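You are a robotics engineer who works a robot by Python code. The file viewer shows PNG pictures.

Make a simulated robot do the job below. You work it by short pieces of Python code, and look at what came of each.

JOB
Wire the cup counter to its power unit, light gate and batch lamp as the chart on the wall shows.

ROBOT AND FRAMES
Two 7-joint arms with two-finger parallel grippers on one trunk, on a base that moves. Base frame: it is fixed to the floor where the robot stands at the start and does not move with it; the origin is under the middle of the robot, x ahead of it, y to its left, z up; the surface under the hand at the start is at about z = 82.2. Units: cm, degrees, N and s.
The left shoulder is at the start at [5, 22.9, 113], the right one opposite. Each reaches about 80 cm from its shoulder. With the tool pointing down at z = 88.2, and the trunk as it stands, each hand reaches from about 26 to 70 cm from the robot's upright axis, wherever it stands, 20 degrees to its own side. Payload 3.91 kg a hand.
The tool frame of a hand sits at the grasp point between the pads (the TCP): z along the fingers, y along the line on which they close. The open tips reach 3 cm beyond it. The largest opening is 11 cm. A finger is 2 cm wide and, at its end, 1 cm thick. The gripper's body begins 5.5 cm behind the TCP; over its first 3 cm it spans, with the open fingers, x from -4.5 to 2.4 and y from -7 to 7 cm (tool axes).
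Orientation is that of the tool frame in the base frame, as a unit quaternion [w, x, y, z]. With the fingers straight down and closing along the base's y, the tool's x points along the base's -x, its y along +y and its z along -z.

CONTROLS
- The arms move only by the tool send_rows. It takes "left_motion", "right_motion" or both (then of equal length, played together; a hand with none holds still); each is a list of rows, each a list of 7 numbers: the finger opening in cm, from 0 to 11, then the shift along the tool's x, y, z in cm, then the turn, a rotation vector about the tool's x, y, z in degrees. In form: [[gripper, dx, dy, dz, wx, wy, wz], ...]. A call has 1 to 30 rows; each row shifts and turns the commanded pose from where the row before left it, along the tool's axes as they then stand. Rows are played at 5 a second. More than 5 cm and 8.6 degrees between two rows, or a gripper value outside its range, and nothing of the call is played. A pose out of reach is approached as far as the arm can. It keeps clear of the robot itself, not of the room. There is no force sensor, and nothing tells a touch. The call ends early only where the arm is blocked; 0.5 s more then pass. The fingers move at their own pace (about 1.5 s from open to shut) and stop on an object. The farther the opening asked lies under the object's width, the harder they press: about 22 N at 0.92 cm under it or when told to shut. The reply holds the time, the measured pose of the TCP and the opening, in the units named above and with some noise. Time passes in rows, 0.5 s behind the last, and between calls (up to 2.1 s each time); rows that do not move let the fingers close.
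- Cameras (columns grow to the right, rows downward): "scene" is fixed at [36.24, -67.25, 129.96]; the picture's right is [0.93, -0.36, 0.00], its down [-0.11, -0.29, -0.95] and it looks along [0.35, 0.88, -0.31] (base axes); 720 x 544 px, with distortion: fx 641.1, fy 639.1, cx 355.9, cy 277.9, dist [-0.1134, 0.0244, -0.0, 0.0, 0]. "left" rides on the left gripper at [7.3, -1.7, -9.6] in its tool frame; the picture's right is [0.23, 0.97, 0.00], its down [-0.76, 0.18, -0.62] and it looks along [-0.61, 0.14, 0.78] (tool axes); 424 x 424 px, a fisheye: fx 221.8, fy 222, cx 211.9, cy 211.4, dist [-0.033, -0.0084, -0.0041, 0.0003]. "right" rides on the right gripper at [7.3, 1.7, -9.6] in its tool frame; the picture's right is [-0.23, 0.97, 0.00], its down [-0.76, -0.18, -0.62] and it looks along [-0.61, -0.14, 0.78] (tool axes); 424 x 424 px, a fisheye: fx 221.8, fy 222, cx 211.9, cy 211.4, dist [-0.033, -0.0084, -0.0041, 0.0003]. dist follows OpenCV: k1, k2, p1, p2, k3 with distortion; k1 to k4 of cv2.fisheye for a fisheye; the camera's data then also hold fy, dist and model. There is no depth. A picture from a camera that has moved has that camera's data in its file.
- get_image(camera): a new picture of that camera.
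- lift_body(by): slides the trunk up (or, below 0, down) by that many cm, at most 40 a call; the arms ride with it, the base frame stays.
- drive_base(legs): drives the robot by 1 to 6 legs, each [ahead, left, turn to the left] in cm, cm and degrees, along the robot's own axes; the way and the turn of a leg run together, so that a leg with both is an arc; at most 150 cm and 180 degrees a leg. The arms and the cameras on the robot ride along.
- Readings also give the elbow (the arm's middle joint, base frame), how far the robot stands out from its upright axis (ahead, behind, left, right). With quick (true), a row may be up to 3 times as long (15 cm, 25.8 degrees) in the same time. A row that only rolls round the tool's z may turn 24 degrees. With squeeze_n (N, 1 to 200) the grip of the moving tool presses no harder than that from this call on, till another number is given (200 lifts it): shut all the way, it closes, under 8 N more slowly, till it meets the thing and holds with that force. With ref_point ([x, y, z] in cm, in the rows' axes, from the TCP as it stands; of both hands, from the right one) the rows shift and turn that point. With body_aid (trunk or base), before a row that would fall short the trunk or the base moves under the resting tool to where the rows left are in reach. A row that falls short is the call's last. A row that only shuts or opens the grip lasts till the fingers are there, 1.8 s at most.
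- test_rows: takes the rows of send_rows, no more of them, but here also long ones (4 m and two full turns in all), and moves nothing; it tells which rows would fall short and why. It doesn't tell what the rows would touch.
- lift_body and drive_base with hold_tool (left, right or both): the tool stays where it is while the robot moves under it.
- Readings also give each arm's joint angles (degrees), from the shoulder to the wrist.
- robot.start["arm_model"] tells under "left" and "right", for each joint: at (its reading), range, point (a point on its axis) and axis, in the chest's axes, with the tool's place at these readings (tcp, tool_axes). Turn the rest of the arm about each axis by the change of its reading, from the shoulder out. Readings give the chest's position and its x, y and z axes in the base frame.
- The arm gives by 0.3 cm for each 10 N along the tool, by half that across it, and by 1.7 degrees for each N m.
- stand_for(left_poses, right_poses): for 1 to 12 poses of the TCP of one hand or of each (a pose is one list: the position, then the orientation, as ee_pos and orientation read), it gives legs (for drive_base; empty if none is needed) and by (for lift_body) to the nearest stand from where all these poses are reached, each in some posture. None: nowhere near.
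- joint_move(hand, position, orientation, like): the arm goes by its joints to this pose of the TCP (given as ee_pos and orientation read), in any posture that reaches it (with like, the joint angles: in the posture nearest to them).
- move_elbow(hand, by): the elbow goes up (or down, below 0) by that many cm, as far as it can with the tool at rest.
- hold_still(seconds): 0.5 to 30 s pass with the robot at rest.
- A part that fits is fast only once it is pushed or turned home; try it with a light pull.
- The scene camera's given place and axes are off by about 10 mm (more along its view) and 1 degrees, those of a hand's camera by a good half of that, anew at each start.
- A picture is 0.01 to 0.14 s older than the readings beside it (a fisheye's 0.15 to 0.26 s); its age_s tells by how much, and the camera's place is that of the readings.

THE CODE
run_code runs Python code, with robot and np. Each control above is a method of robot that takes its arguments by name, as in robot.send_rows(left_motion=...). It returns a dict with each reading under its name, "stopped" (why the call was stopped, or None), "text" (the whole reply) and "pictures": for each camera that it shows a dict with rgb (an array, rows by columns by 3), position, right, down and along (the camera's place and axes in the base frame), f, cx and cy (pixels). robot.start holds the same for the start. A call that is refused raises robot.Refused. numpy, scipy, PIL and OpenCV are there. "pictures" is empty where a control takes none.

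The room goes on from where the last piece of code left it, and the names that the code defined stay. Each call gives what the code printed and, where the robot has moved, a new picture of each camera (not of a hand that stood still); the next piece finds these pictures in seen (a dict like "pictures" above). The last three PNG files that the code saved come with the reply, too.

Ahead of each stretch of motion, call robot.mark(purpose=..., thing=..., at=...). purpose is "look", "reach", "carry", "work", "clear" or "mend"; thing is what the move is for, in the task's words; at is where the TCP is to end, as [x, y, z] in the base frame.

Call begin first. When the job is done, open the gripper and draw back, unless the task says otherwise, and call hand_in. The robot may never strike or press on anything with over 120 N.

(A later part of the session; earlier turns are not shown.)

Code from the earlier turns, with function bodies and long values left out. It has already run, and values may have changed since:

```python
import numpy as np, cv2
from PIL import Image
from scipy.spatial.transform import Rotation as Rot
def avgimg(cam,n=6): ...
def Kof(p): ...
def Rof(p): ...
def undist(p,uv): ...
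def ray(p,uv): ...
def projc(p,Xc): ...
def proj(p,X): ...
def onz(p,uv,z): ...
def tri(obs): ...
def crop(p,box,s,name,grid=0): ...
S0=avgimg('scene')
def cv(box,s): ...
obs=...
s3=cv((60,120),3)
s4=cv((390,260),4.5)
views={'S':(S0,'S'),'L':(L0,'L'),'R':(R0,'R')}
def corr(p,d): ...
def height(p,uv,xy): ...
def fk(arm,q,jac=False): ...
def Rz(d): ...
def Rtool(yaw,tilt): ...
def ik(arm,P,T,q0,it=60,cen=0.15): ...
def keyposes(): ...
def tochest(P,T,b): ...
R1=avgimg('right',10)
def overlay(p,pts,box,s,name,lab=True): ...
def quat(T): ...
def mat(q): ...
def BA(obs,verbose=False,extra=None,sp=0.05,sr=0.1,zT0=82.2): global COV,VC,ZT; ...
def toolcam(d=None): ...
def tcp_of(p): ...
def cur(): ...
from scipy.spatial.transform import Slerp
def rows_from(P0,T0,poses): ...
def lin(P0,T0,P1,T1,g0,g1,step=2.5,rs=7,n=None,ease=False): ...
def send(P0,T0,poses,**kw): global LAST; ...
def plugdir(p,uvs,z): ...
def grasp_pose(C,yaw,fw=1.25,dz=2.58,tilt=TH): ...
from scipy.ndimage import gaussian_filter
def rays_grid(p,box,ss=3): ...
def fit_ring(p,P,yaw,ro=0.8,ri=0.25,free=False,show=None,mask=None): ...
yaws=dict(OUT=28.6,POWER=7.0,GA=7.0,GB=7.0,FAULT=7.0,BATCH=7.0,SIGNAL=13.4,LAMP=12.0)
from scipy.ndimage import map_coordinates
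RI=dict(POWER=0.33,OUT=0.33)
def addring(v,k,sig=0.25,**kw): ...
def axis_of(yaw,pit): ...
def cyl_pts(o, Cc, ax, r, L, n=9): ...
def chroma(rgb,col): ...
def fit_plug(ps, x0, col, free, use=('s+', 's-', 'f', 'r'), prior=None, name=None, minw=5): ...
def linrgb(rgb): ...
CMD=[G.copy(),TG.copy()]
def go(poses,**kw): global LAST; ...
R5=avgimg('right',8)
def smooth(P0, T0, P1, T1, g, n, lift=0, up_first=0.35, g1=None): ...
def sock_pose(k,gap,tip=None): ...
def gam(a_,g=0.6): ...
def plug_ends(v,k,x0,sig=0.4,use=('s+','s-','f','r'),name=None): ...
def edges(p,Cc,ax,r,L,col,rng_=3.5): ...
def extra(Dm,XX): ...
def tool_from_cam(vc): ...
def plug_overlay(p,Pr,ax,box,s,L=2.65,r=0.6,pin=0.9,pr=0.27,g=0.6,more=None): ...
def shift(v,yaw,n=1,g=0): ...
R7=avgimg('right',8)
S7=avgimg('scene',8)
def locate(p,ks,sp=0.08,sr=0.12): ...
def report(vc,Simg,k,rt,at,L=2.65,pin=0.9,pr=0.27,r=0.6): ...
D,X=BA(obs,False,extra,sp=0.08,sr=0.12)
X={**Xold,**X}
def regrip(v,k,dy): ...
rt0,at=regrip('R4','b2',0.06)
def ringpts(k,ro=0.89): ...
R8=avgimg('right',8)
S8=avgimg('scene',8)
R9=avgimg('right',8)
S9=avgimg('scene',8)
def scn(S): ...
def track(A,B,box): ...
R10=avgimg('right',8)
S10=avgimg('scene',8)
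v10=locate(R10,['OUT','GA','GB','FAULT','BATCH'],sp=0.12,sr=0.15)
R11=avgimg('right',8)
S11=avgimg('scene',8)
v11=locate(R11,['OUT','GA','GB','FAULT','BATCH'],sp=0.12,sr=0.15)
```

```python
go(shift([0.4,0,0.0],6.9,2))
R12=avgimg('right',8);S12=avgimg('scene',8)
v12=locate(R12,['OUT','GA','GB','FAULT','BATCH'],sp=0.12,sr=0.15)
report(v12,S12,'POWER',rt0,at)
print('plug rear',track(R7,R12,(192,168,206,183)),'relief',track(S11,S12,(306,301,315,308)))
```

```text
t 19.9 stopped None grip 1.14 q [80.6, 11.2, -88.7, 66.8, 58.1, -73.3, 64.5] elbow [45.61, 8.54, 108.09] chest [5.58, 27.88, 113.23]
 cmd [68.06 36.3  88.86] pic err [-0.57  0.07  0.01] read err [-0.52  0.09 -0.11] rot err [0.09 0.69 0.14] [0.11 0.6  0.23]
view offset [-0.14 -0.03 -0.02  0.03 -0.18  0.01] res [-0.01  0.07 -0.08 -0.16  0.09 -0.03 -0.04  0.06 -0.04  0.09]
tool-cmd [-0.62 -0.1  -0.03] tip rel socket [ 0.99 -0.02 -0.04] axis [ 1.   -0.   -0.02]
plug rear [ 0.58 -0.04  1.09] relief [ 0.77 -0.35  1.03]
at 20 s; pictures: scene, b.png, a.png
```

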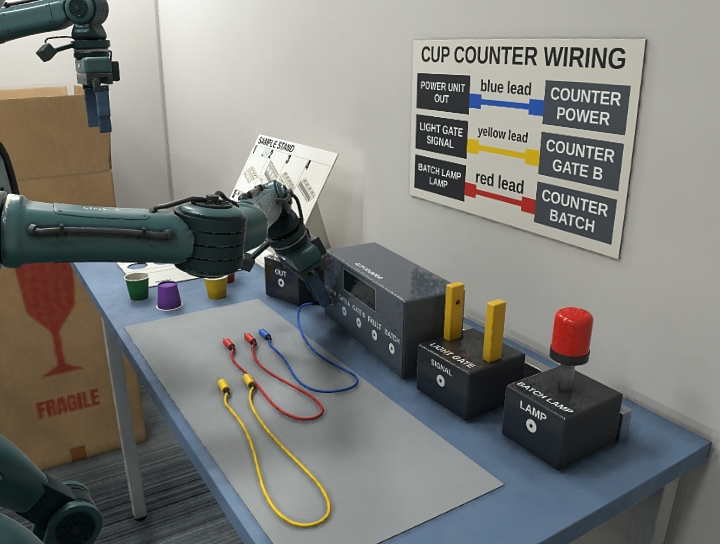

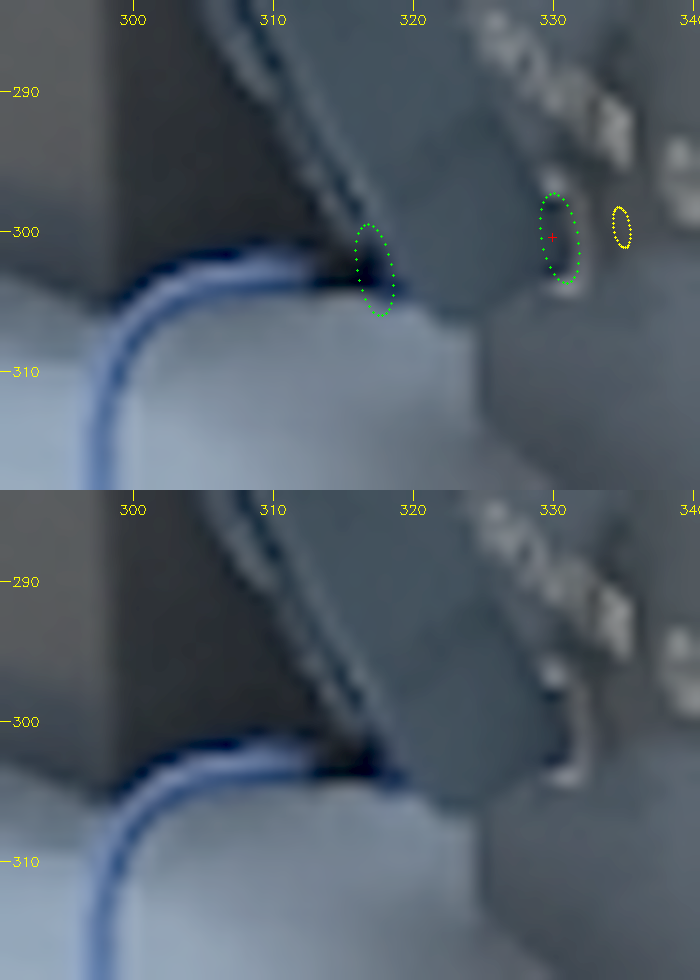

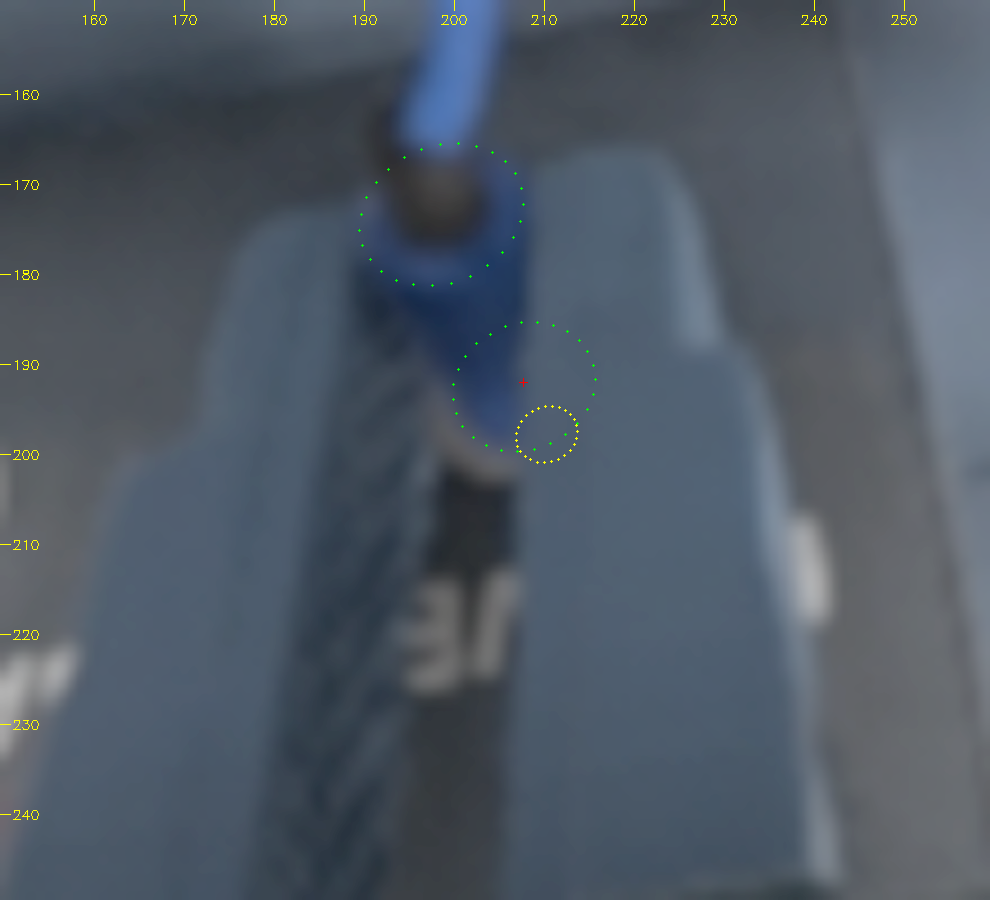

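```python
go(shift([0.22,0,0.0],6.9,1))
R13=avgimg('right',8);S13=avgimg('scene',8)
v13=locate(R13,['OUT','GA','GB','FAULT','BATCH'],sp=0.12,sr=0.15)
report(v13,S13,'POWER',rt0,at)
print('plug rear',track(R7,R13,(192,168,206,183)),'relief',track(S12,S13,(307,300,316,307)))
```

```text
t 20.3 stopped None grip 1.14 q [80.5, 10.9, -88.6, 65.9, 58.3, -73.1, 64.0] elbow [46.09, 8.63, 108.12] chest [5.55, 27.75, 113.29]
 cmd [68.28 36.33 88.86] pic err [-0.54  0.17 -0.07] read err [-0.72  0.06 -0.22] rot err [0.05 0.79 0.07] [0.13 0.72 0.12]
view offset [-0.3   0.01 -0.2   0.14 -0.06  0.05] res [ 0.11  0.16 -0.31 -0.37  0.01 -0.11  0.08  0.12  0.15  0.26]
tool-cmd [-0.75 -0.13 -0.03] tip rel socket [ 1.07 -0.02 -0.05] axis [ 1.    0.   -0.02]
plug rear [ 0.57 -0.03  1.12] relief [ 0.27 -0.08  1.03]
at 20 s; pictures: scene, b.png, a.png
```

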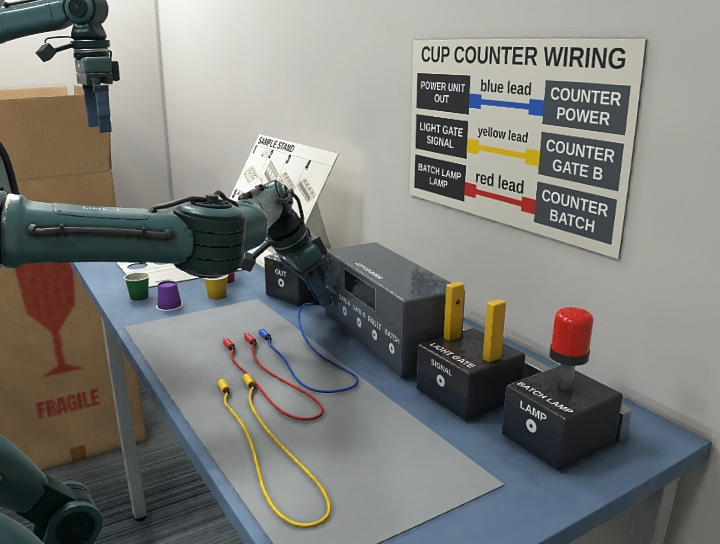

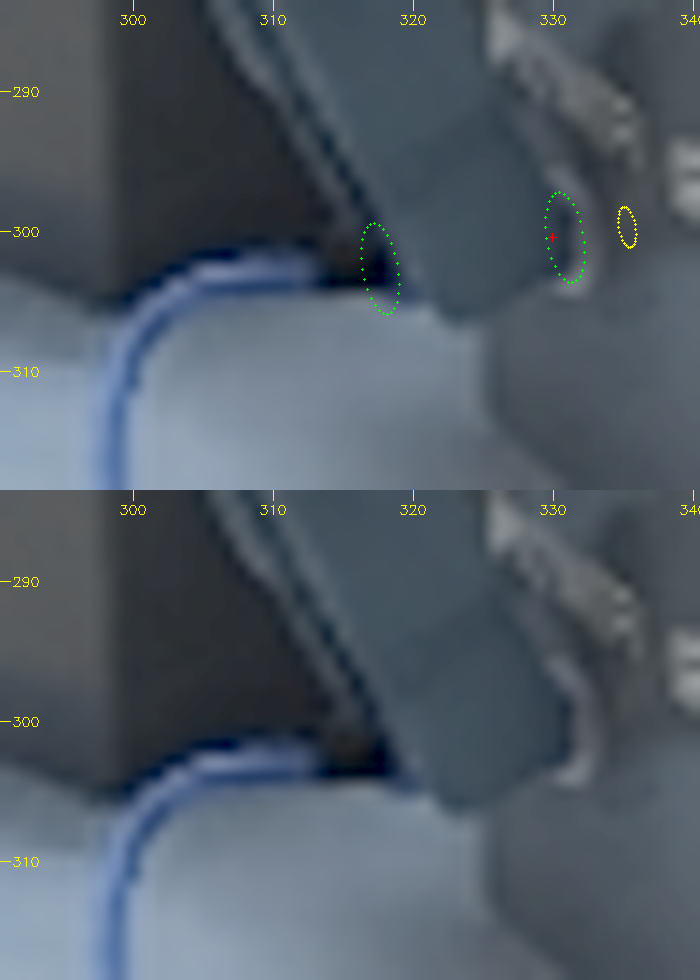

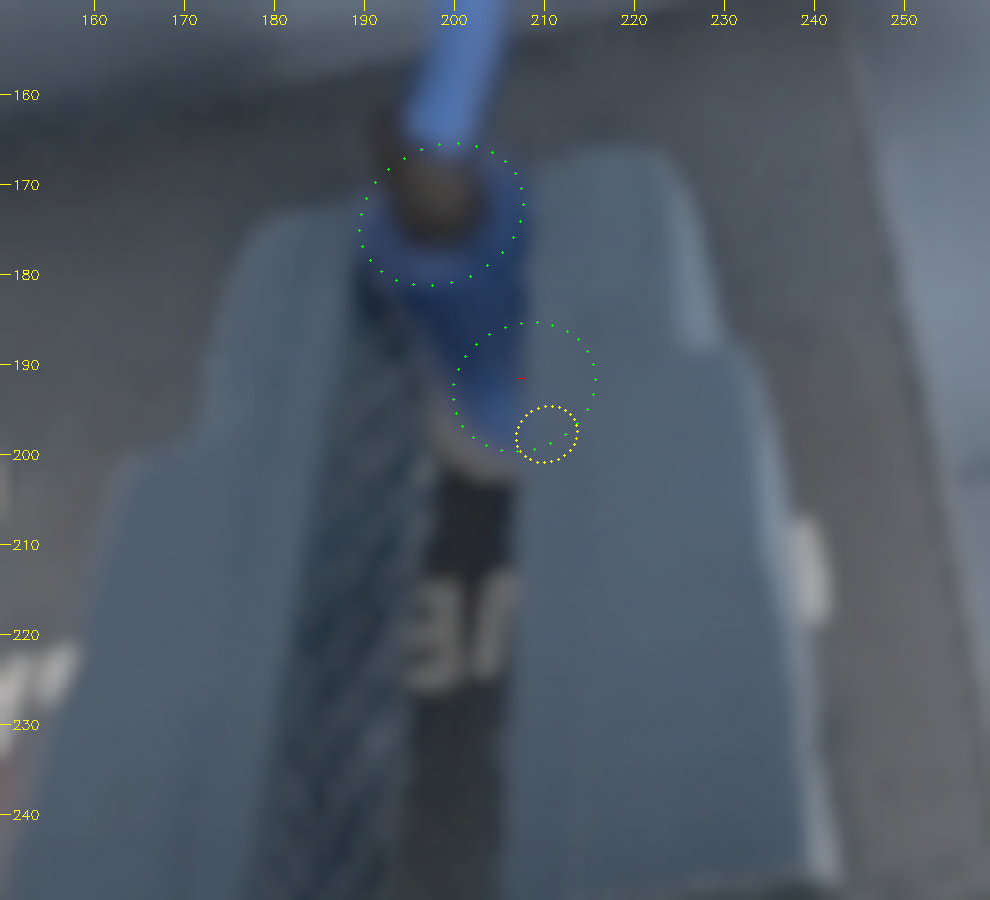

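```python
def boxshift(S,ks): 
    for k in ks:
        uv,x,e=fit_ring(scn(S),X[k],yaws[k],ro=0.89,ri=RI.get(k,.25));print('  ',k,np.array(uv)-obs[k]['S'][:2],end='')
    print()
for S in (S10,S11,S12,S13): boxshift(S,['GA','GB','FAULT','BATCH'])
robot.mark(purpose='work',thing='light pull on the blue plug in POWER',at=(CMD[0]+Rz(7)@[-1.05,0,0]).round(1).tolist())
go(shift([-1.05,-0.03,0.0],6.9,3))
R14=avgimg('right',8);S14=avgimg('scene',8)
boxshift(S14,['GA','GB','FAULT','BATCH'])
v14=locate(R14,['GA','GB','FAULT','BATCH'],sp=0.12,sr=0.15)
report(v14,S14,'POWER',rt0,at)
print('label in hand cam',track(R13,R14,(194,208,206,230)),track(R13,R14,(236,204,246,224)),'plug rear',track(R13,R14,(192,168,206,183)),'relief',track(S13,S14,(307,300,316,307)))
```

```text
GA [ 0.07 -0.06]   GB [ 0.01 -0.03]   FAULT [0.   0.02]   BATCH [-0.    0.04]
   GA [ 0.05 -0.04]   GB [ 0.01 -0.03]   FAULT [0.   0.01]   BATCH [-0.    0.04]
   GA [ 0.51 -0.25]   GB [ 0.32 -0.14]   FAULT [ 0.1 -0.2]   BATCH [-0.06 -0.14]
   GA [ 0.95 -0.4 ]   GB [ 0.57 -0.33]   FAULT [ 0.14 -0.35]   BATCH [-0.14 -0.32]
t 21.1 stopped None grip 1.14 q [80.3, 12.0, -88.7, 68.4, 56.8, -72.8, 65.6] elbow [46.05, 8.12, 107.69] chest [5.9, 27.94, 113.24]
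 cmd [67.24 36.17 88.86] pic err [ 0.31  0.23 -0.15] read err [ 0.21  0.08 -0.17] rot err [ 0.55 -0.31  0.29] [ 0.51 -0.32  0.31]
   GA [ 1.07 -0.46]   GB [ 0.62 -0.43]   FAULT [ 0.17 -0.36]   BATCH [-0.15 -0.36]
view offset [-0.26 -0.   -0.01 -0.02 -0.04 -0.28] res [-0.12 -0.15  0.01 -0.02  0.03  0.11  0.08  0.12]
tool-cmd [ 0.28 -0.04 -0.17] tip rel socket [ 1.11 -0.06 -0.11] axis [1.   0.01 0.  ]
label in hand cam [0.11 0.43 0.82] [0.5  0.35 0.91] plug rear [-0.17  0.    1.03] relief [0.71 0.4  0.92]
at 21 s; pictures: scene, b.png, a.png
```

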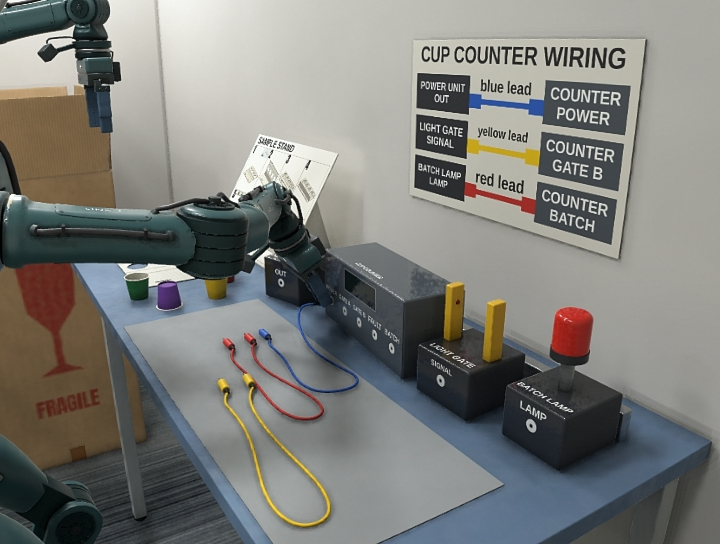

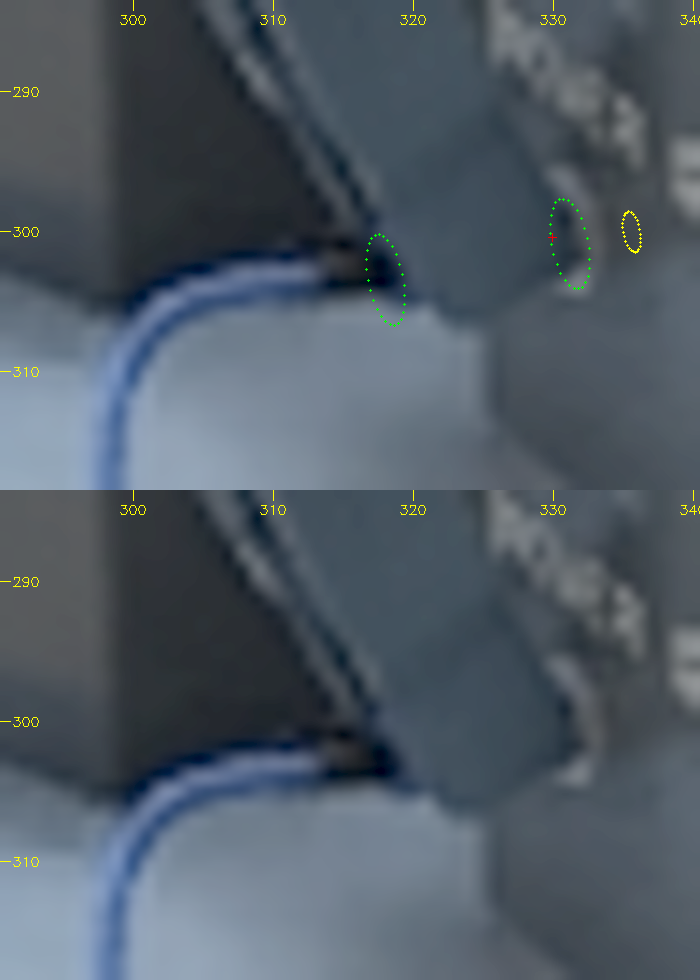

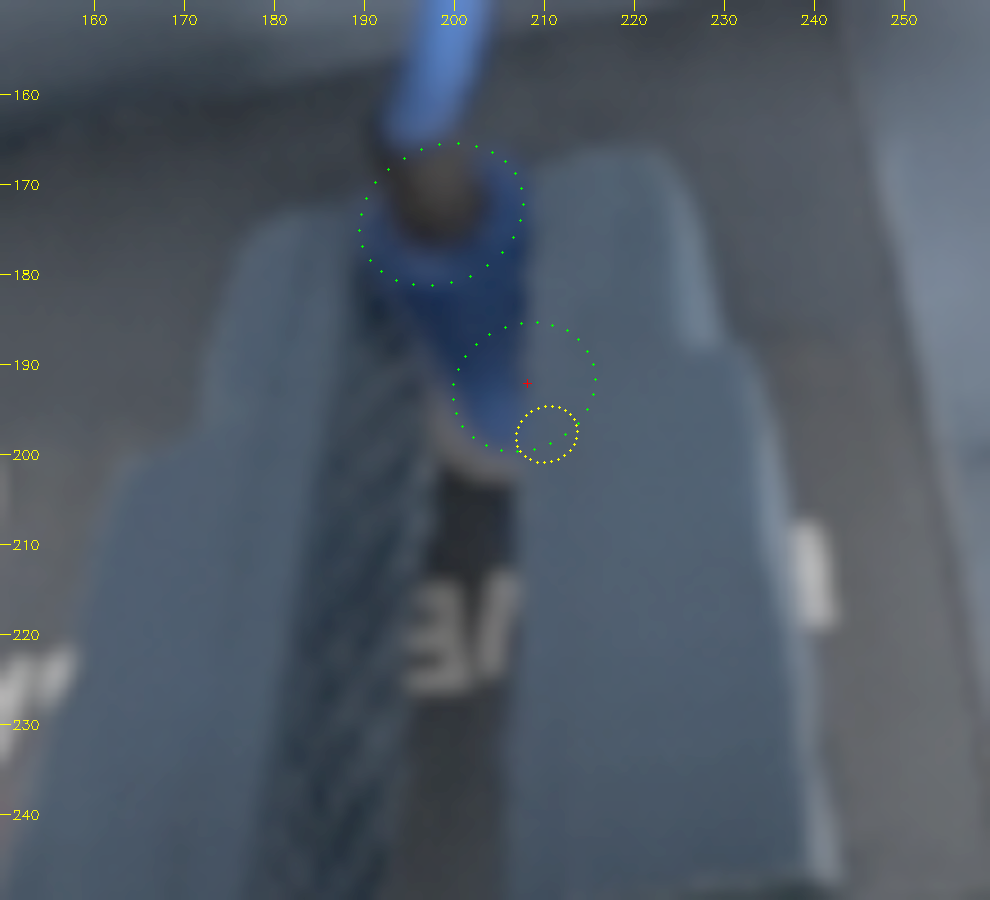

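```python
c6=cv((90,95),6);U=np.array([np.cos(np.radians(11.4)),np.sin(np.radians(11.4)),0]);Wv=np.array([-U[1],U[0],0])
def uw(P): return np.array([P@U,P@Wv,P[2]])
for nm,uv,z in [('pu back R',c6(1075,838),90.3),('pu back L',c6(1225,785),90.3),('rail foot',c6(850,797),82.2),('rail foot2',c6(1030,768),82.2)]:
    print(nm,uw(onz(VC['R1'],uv,z)))
for k in ['puL','puR','coL','coR','lgL','lgR','blL','blR']: print(k,uw(X[k]))
print('counter back top L',uw(onz(VC['S'],s3(940,367),94.8)),'front top L',uw(onz(VC['S'],s3(790,391),94.8)))
print('lg back top R',uw(onz(VC['S'],s4(607,427),89.35)),'lg back top L',uw(onz(VC['S'],s4(375,306),89.35)),'front',uw(onz(VC['S'],s4(356,512),89.35)))
print('bl back top R',uw(onz(VC['S'],s4(1046,603),89.35)),'foot',uw(onz(VC['S'],s4(1015,818),82.2)),'rail foot',uw(onz(VC['S'],s4(1030,822),82.2)),uw(onz(VC['S'],s4(1075,797),82.2)))
crop(R1,(215,150,315,260),10,'a.png',10)
Image.fromarray(gam(crop(R7,(230,80,424,260),6,None,10))).save('b.png')
```

```text
pu back R [84.21 34.   90.3 ]
pu back L [82.79 40.32 90.3 ]
rail foot [87.41 24.67 82.2 ]
rail foot2 [87.53 33.17 82.2 ]
puL [71.11 40.35 82.32]
puR [74.   31.04 82.33]
coL [76.2  25.12 82.32]
coR [74.05 -3.49 82.36]
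lgL [74.22 -6.93 82.31]
lgR [ 74.63 -17.64  82.32]
blL [ 76.57 -22.55  82.31]
blR [ 76.71 -32.31  82.32]
counter back top L [87.16 25.03 94.8 ] front top L [76.58 25.62 94.8 ]
lg back top R [ 85.08 -17.33  89.35] lg back top L [85.08 -6.4  89.35] front [ 74.74 -17.3   89.35]
bl back top R [ 87.51 -32.02  89.35] foot [ 87.67 -32.15  82.2 ] rail foot [ 87.87 -32.53  82.2 ] [ 90.06 -32.47  82.2 ]
at 21 s; pictures: a.png, b.png
```

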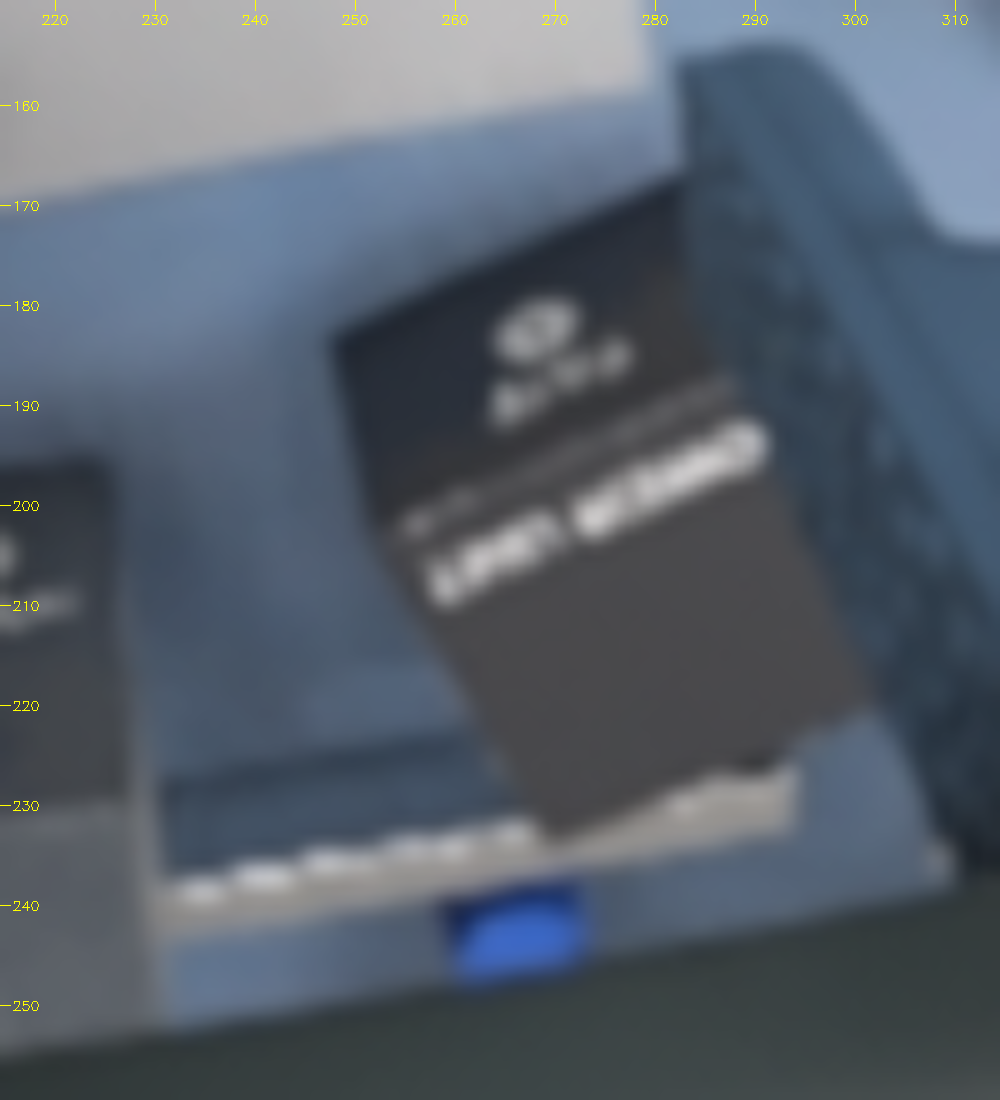

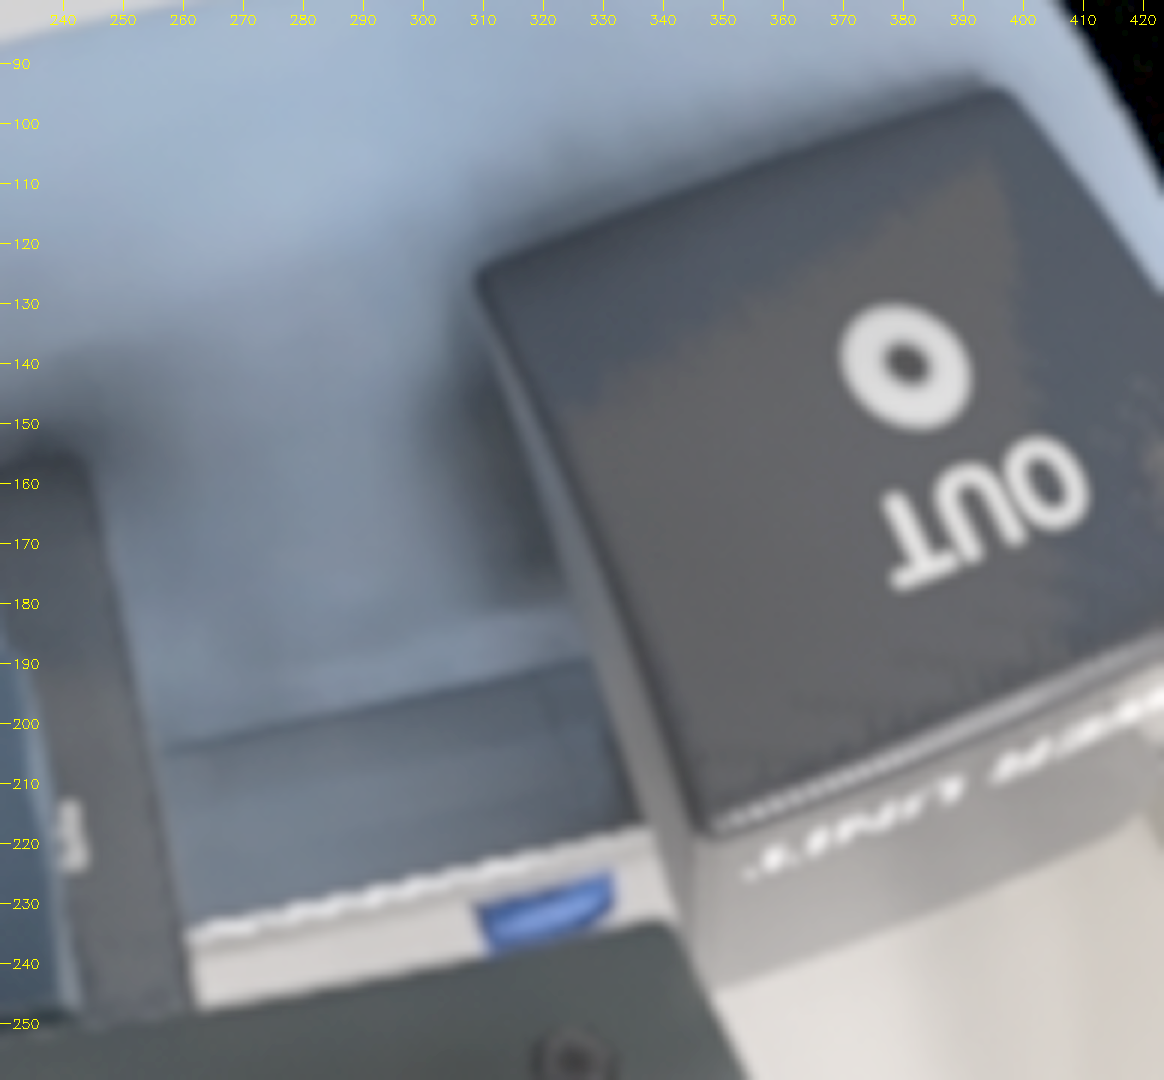

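```python
def bez(pts,T0,T1,g,n,r0=0.15,r1=0.92):
    pts=[np.array(p,float) for p in pts];sl=Slerp([0,1],Rot.from_matrix([T0,T1]));out=[]
    from math import comb
    m=len(pts)-1
    for i in range(1,n+1):
        s=i/n;P=sum(comb(m,j)*s**j*(1-s)**(m-j)*pts[j] for j in range(m+1))
        a_=np.clip((s-r0)/(r1-r0),0,1);h=0.75*a_+0.25*(3*a_*a_-2*a_**3)
        out.append((g,P,sl(h).as_matrix()))
    return out
def check(poses,test=True):
    rows=np.array(rows_from(CMD[0],CMD[1],poses));print('max step',np.linalg.norm(rows[:,1:4],axis=1).max().round(2),'max turn',np.linalg.norm(rows[:,4:],axis=1).max().round(2),'n',len(rows))
    print('low corner',np.array([P+T@[1,0,3] for g,P,T in poses]).round(1).tolist())
    if test: print(robot.test_rows(right_motion=rows.tolist())['text'])
Cb1=(X['b1r']+X['b1f'])/2;d=X['b1f']-X['b1r'];yb1=np.degrees(np.arctan2(d[1],d[0]));print(Cb1,yb1)
G,TG=grasp_pose(Cb1,yb1,fw=1.35,dz=2.62)
G=G+Rz(yb1)@[0,-0.1,0]-[0.04,0.06,0]
pre=G-TG[:,2]*2.6
rel=CMD[0]+Rz(7)@[0.15,0,0]
robot.mark(purpose='clear',thing='blue plug in POWER',at=(rel-CMD[1][:,2]*3).round(1).tolist())
up=rel-CMD[1][:,2]*1.8
poses1=[(2.3,rel,CMD[1]),(2.3,rel,CMD[1]),(2.3,rel,CMD[1]),(2.3,up,CMD[1])]
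poses2=bez([up,up-CMD[1][:,2]*3.5,pre+[1,0,4.5],pre],CMD[1],TG,2.3,14,r0=0.0,r1=1.0)
check(poses1+poses2)
go(poses1)
robot.mark(purpose='reach',thing='other blue lead plug',at=G.round(1).tolist())
go(poses2)
R15=avgimg('right',8);S15=avgimg('scene',8)
p=corr(R15,D['R'])
print(fit_plug([p],[*Cb1,yb1,0,.6,2.65],'b',[0,1,3,5,6],minw=2,name='a.png'))
Image.fromarray(gam(crop(S15,(280,280,360,330),12,None,10),.7)).save('b.png')
```

```text
[56.95 33.39 82.73] 102.19787168841896
max step 1.8 max turn 7.63 n 18
low corner [[67.9, 36.2, 85.7], [67.9, 36.2, 85.7], [67.9, 36.2, 85.7], [67.0, 36.2, 87.3], [66.6, 36.1, 87.9], [66.1, 35.9, 88.4], [65.4, 35.6, 88.7], [64.7, 35.2, 88.9], [63.9, 34.8, 89.0], [63.0, 34.3, 89.0], [62.1, 33.8, 88.8], [61.2, 33.3, 88.5], [60.4, 32.8, 88.1], [59.6, 32.3, 87.6], [58.9, 31.9, 87.0], [58.3, 31.6, 86.3], [57.8, 31.4, 85.5], [57.4, 31.3, 84.5]]
every row is in reach
t 22.3 stopped None grip 2.33 q [81.6, 12.8, -88.0, 71.3, 57.3, -75.8, 66.9] elbow [45.96, 7.35, 108.82] chest [5.84, 27.8, 113.27]
 cmd [66.58 36.09 90.46] pic err [ 0.2  -0.01 -0.13] read err [ 0.13  0.01 -0.1 ] rot err [ 0.09 -0.19 -0.24] [-0.03 -0.35 -0.41]
t 25.4 stopped None grip 2.33 q [74.9, 33.1, -83.4, 84.8, 96.1, -66.5, -43.9] elbow [43.78, -3.31, 106.29] chest [5.86, 27.84, 112.99]
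 cmd [57.55 30.88 87.67] pic err [-0.01  0.12 -0.18] read err [-0.02  0.11 -0.18] rot err [0.28 0.01 0.17] [0.4  0.   0.15]
(array([ 56.86,  33.29,  82.73, 102.8 ,   0.  ,   0.57,   2.64]), np.float64(0.28391842559356223))
at 25 s; pictures: scene, right, a.png, b.png
```

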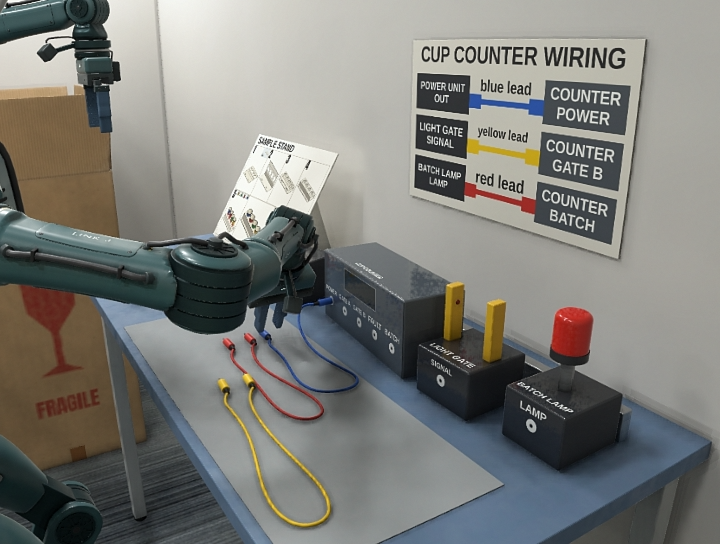

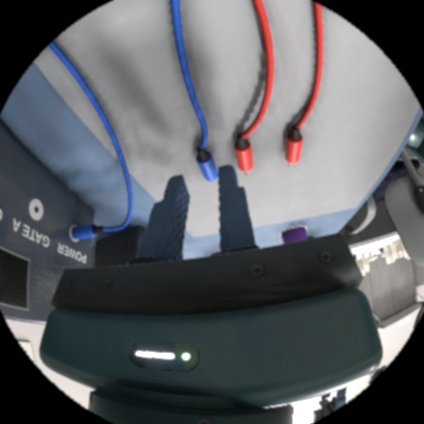

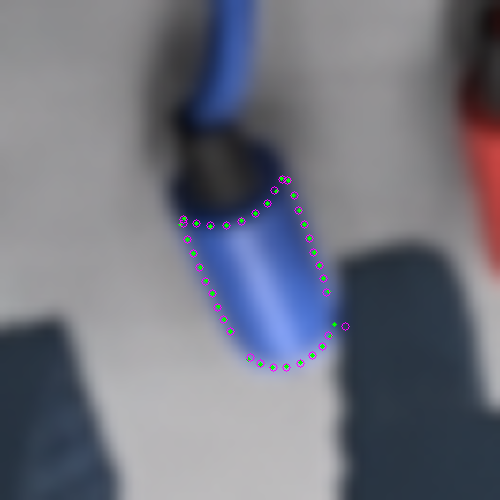

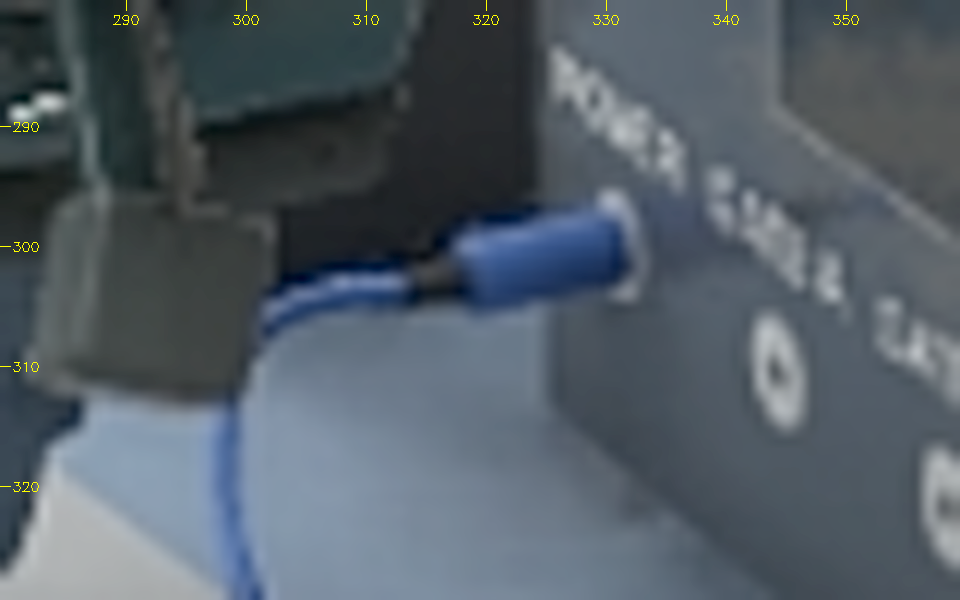

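```python
xb,_=fit_plug([corr(R15,D['R'])],[*Cb1,yb1,0,.6,2.65],'b',[0,1,3,5,6],minw=2)
Pp,Tp=tcp_of(R15)
G,TG=grasp_pose(xb[:3],102.3,fw=1.35,dz=2.62);G=G+Rz(102.3)@[0,-0.03,0]
Gc=CMD[0]+(G-Pp);print(Gc)
go(lin(CMD[0],CMD[1],Gc,TG,2.3,2.3,n=3,ease=True))
R16=avgimg('right',8)
x16,e=fit_plug([corr(R16,D['R'])],xb,'b',[0,1,3,5,6],minw=2,name='a.png',use=('s+','s-','f','r'));print(x16,e)
Pp,Tp=tcp_of(R16);print(Rz(102.3).T@(x16[:3]-Pp))
Image.fromarray(gam(crop(R16,(150,130,280,230),8,None,10),.7)).save('b.png')
```

```text
[57.19 31.85 85.53]
t 26.5 stopped None grip 2.33 q [73.0, 31.2, -84.1, 83.3, 94.4, -64.6, -43.6] elbow [43.91, -2.75, 104.93] chest [5.85, 27.83, 112.99]
 cmd [57.19 31.85 85.53] pic err [ 0.09  0.16 -0.12] read err [ 0.09  0.07 -0.18] rot err [ 0.1  -0.07 -0.16] [ 0.31 -0.03 -0.21]
[ 57.01  33.41  82.73 101.97   0.     0.58   2.65] 0.2023436771224962
[ 1.42 -0.03 -2.68]
at 26 s; pictures: scene, right, a.png, b.png
```

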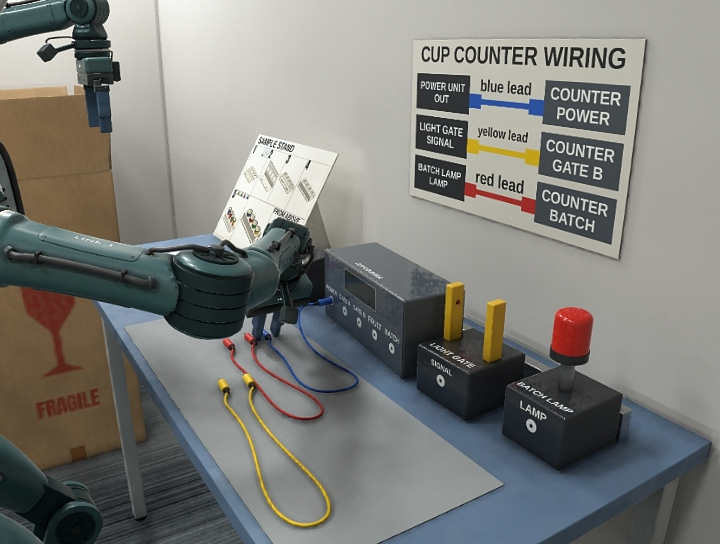

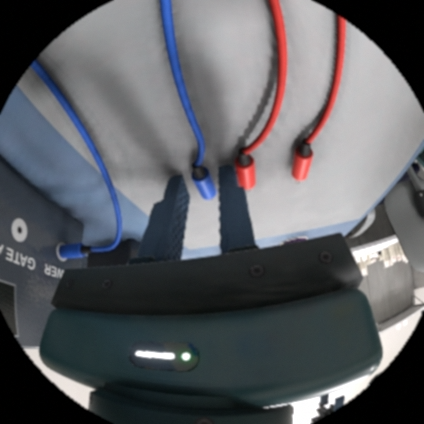

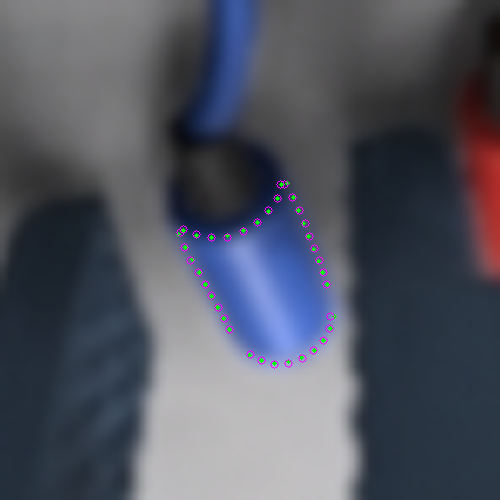

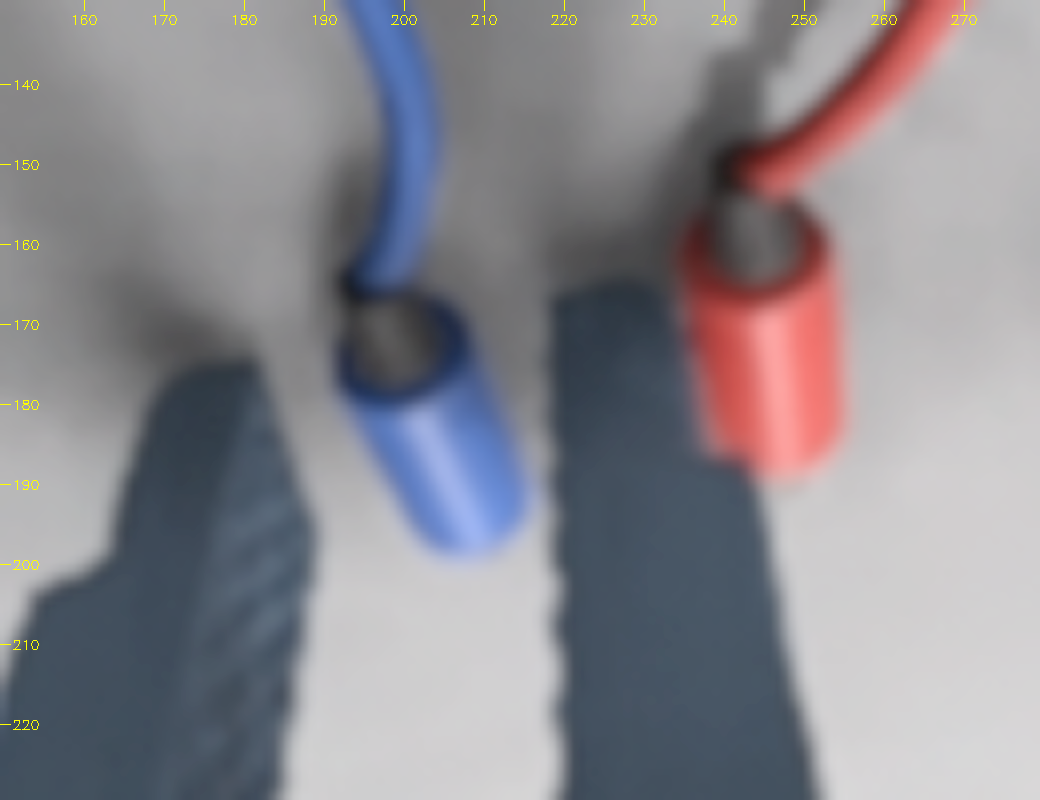

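```python
go([(0,CMD[0],CMD[1])])
R17=avgimg('right',8)
def line_fit(p,uv0,uv1,n=25,rng_=3,sign=0):
    uv0=np.array(uv0,float);uv1=np.array(uv1,float);t=uv1-uv0;t/=np.linalg.norm(t);nn=np.array([-t[1],t[0]])
    g_=p['rgb'].astype(float).mean(2);s=np.arange(-rng_-1,rng_+1.01,.1);out=[]
    for f in np.linspace(0,1,n):
        q=uv0+(uv1-uv0)*f+s[:,None]*nn;gr=np.gradient(gaussian_filter(map_coordinates(g_,[q[:,1],q[:,0]],order=1),6))
        gr=abs(gr) if sign==0 else gr*sign
        out.append(q[10+np.argmax(gr[10:-10])])
    return np.array(out)
def edge_yaw(p,P0,P1,z,**kw):
    # follow a level edge between two guessed points, return its direction
    A,B=np.array(P0,float),np.array(P1,float)
    for it in range(2):
        pts=[]
        for f in np.linspace(0,1,9)[:-1]:
            u=proj(p,np.array([A+(B-A)*f,A+(B-A)*(f+.125)]));pts+=list(line_fit(p,u[0],u[1],n=4,**kw))
        Q=np.array([onz(p,u,z) for u in pts]);m=Q.mean(0);d=np.linalg.svd(Q-m)[2][0];d*=np.sign(d@(B-A))
        res=np.cross(Q-m,d)[:,2];A=m+d*((A-m)@d);B=m+d*((B-m)@d)
    return np.degrees(np.arctan2(d[1],d[0])),res.std(),m
e=X['puL']-X['puR']
for v in ['R6','R7','R1','L']:
    print(v,edge_yaw(VC[v],X['puR']+e*.12,X['puR']+e*.85,82.32,rng_=2.5))
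cb=cv((230,80),6)
A,B=onz(VC['R7'],cb(740,815),90.3),onz(VC['R7'],cb(1140,650),90.3);print(np.degrees(np.arctan2((B-A)[1],(B-A)[0])),A,B)
print(edge_yaw(VC['R7'],A,B,90.3,rng_=1.5))
Image.fromarray(np.hstack([gam(crop(q,(180,155,225,215),9,None,10)) for q in (R16,R17,R5)])).save('a.png')
```

```text
t 27.0 stopped None grip 1.12 q [73.0, 31.2, -84.1, 83.4, 94.3, -64.6, -43.5] elbow [43.91, -2.75, 104.93] chest [5.85, 27.83, 112.98]
 cmd [57.19 31.85 85.53] pic err [ 0.08  0.15 -0.13] read err [ 0.09  0.06 -0.19] rot err [ 0.1  -0.07 -0.16] [ 0.31 -0.03 -0.21]
R6 (np.float64(120.4136780947423), np.float64(0.08174828369075242), array([64.01, 49.13, 82.32]))
R7 (np.float64(119.41011574969224), np.float64(0.008481001941224954), array([64.  , 49.13, 82.32]))
R1 (np.float64(118.84914724715426), np.float64(0.014525252371315193), array([64.02, 49.14, 82.32]))
L (np.float64(118.70024053160812), np.float64(0.03807545672833093), array([64.05, 49.16, 82.32]))
120.23807513374385 [66.71 45.77 90.3 ] [63.7  50.92 90.3 ]
(np.float64(122.94955953970275), np.float64(0.03414302658825872), array([64.91, 48.14, 90.3 ]))
at 27 s; pictures: scene, right, a.png
```

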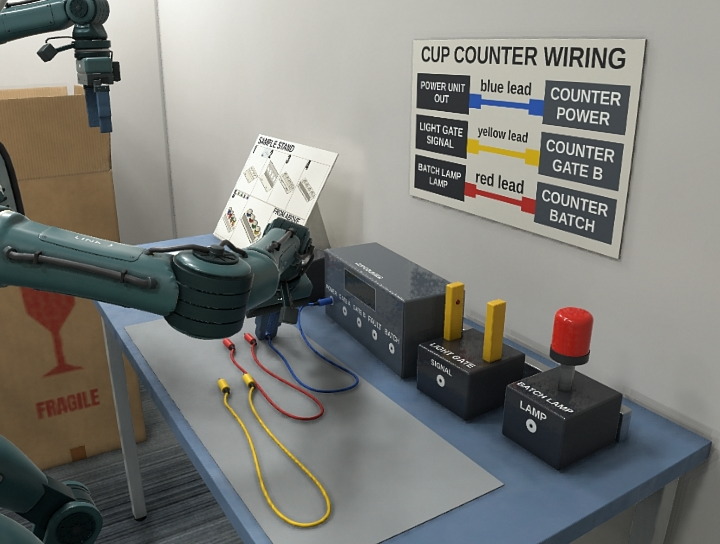

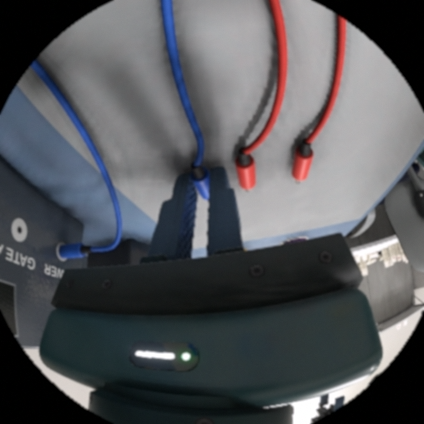

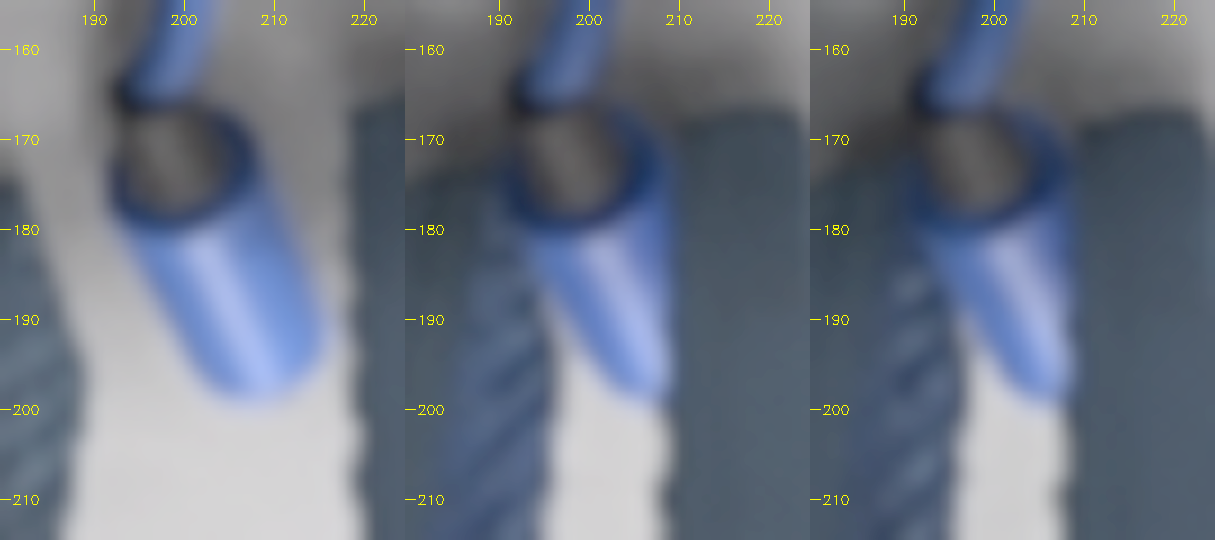

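```python
yaws['OUT']=29.2
for v,R_ in (('R15',R15),('R16',R16)):
    views[v]=(R_,'R');VC[v]=corr(R_,D['R'])
    for k in ['b1','r1']+(['r2'] if v=='R15' else []): plug_ends(v,k,[*((X[k+'r']+X[k+'f'])/2),102.3,0,.6,2.65])
Xold=dict(X);D,X=BA(obs,False,extra,sp=0.08,sr=0.12);X={**Xold,**X}
rt0,at=regrip('R16','b1',0);print(rt0,at);rt0[1]=-0.05
tip_t=rt0+at*3.55
Pa,Ta=sock_pose('OUT',2.2);Pa=Pa+Rz(29.2)@[0,-3.4,0.1]
P0_=CMD[0]
poses=bez([P0_,P0_+[0.3,0,6.0],Pa+[0,-5,2.0],Pa],CMD[1],Ta,0,13,r0=0.12,r1=1.0)
check(poses)
robot.mark(purpose='carry',thing='blue lead plug to the power unit OUT socket',at=sock_pose('OUT',0.3)[0].round(1).tolist())
go(poses)
R18=avgimg('right',8);S18=avgimg('scene',8)
overlay(corr(R18,D['R']),{k:X[k] for k in ['OUT','puR','puL','GA','GB','coL']},(60,110,350,280),4.2,'a.png',True)
Image.fromarray(gam(crop(S18,(220,250,340,360),8,None,10),.7)).save('b.png')
```

```text
R15 b1 [ 56.86  33.29  82.73 102.8    0.     0.57   2.64] 0.28
R15 r1 [ 50.33  31.28  82.73 104.03   0.     0.6    2.71] 0.29
R15 r2 [ 54.13  32.16  82.73 103.72   0.     0.6    2.67] 0.23
R16 b1 [ 57.01  33.41  82.73 101.93   0.     0.58   2.65] 0.2
R16 r1 [ 50.41  31.5   82.73 103.26   0.     0.61   2.71] 0.51
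D [[ 0.54 -0.1  -0.03 -1.7  -1.04 -0.22]
 [-0.18  0.21 -0.57 -0.54  0.57 -0.05]
 [ 0.63 -0.11 -0.64 -0.21 -0.34 -0.37]] sd R [0.06 0.05 0.07 0.11 0.14 0.13] zT 82.298 cost 38.0
[ 1.11 -0.03  2.48] [-0.89  0.    0.45]
max step 1.28 max turn 7.18 n 13
low corner [[57.2, 32.4, 83.7], [57.4, 32.7, 84.7], [57.7, 33.3, 85.6], [58.1, 33.9, 86.2], [58.4, 34.7, 86.7], [58.8, 35.7, 87.0], [59.2, 36.7, 87.2], [59.6, 37.8, 87.2], [60.0, 38.9, 87.1], [60.3, 40.1, 86.9], [60.5, 41.2, 86.6], [60.7, 42.4, 86.3], [60.8, 43.5, 85.8]]
every row is in reach
t 30.1 stopped None grip 1.12 q [80.7, 8.5, -90.8, 76.7, 59.2, -69.4, 56.2] elbow [45.75, 10.05, 108.29] chest [5.8, 27.87, 113.22]
 cmd [60.36 43.31 88.97] pic err [ 0.05  0.13 -0.18] read err [-0.01  0.06 -0.27] rot err [ 0.27 -0.09 -0.32] [ 0.26 -0.17 -0.32]
at 30 s; pictures: scene, right, a.png, b.png
```

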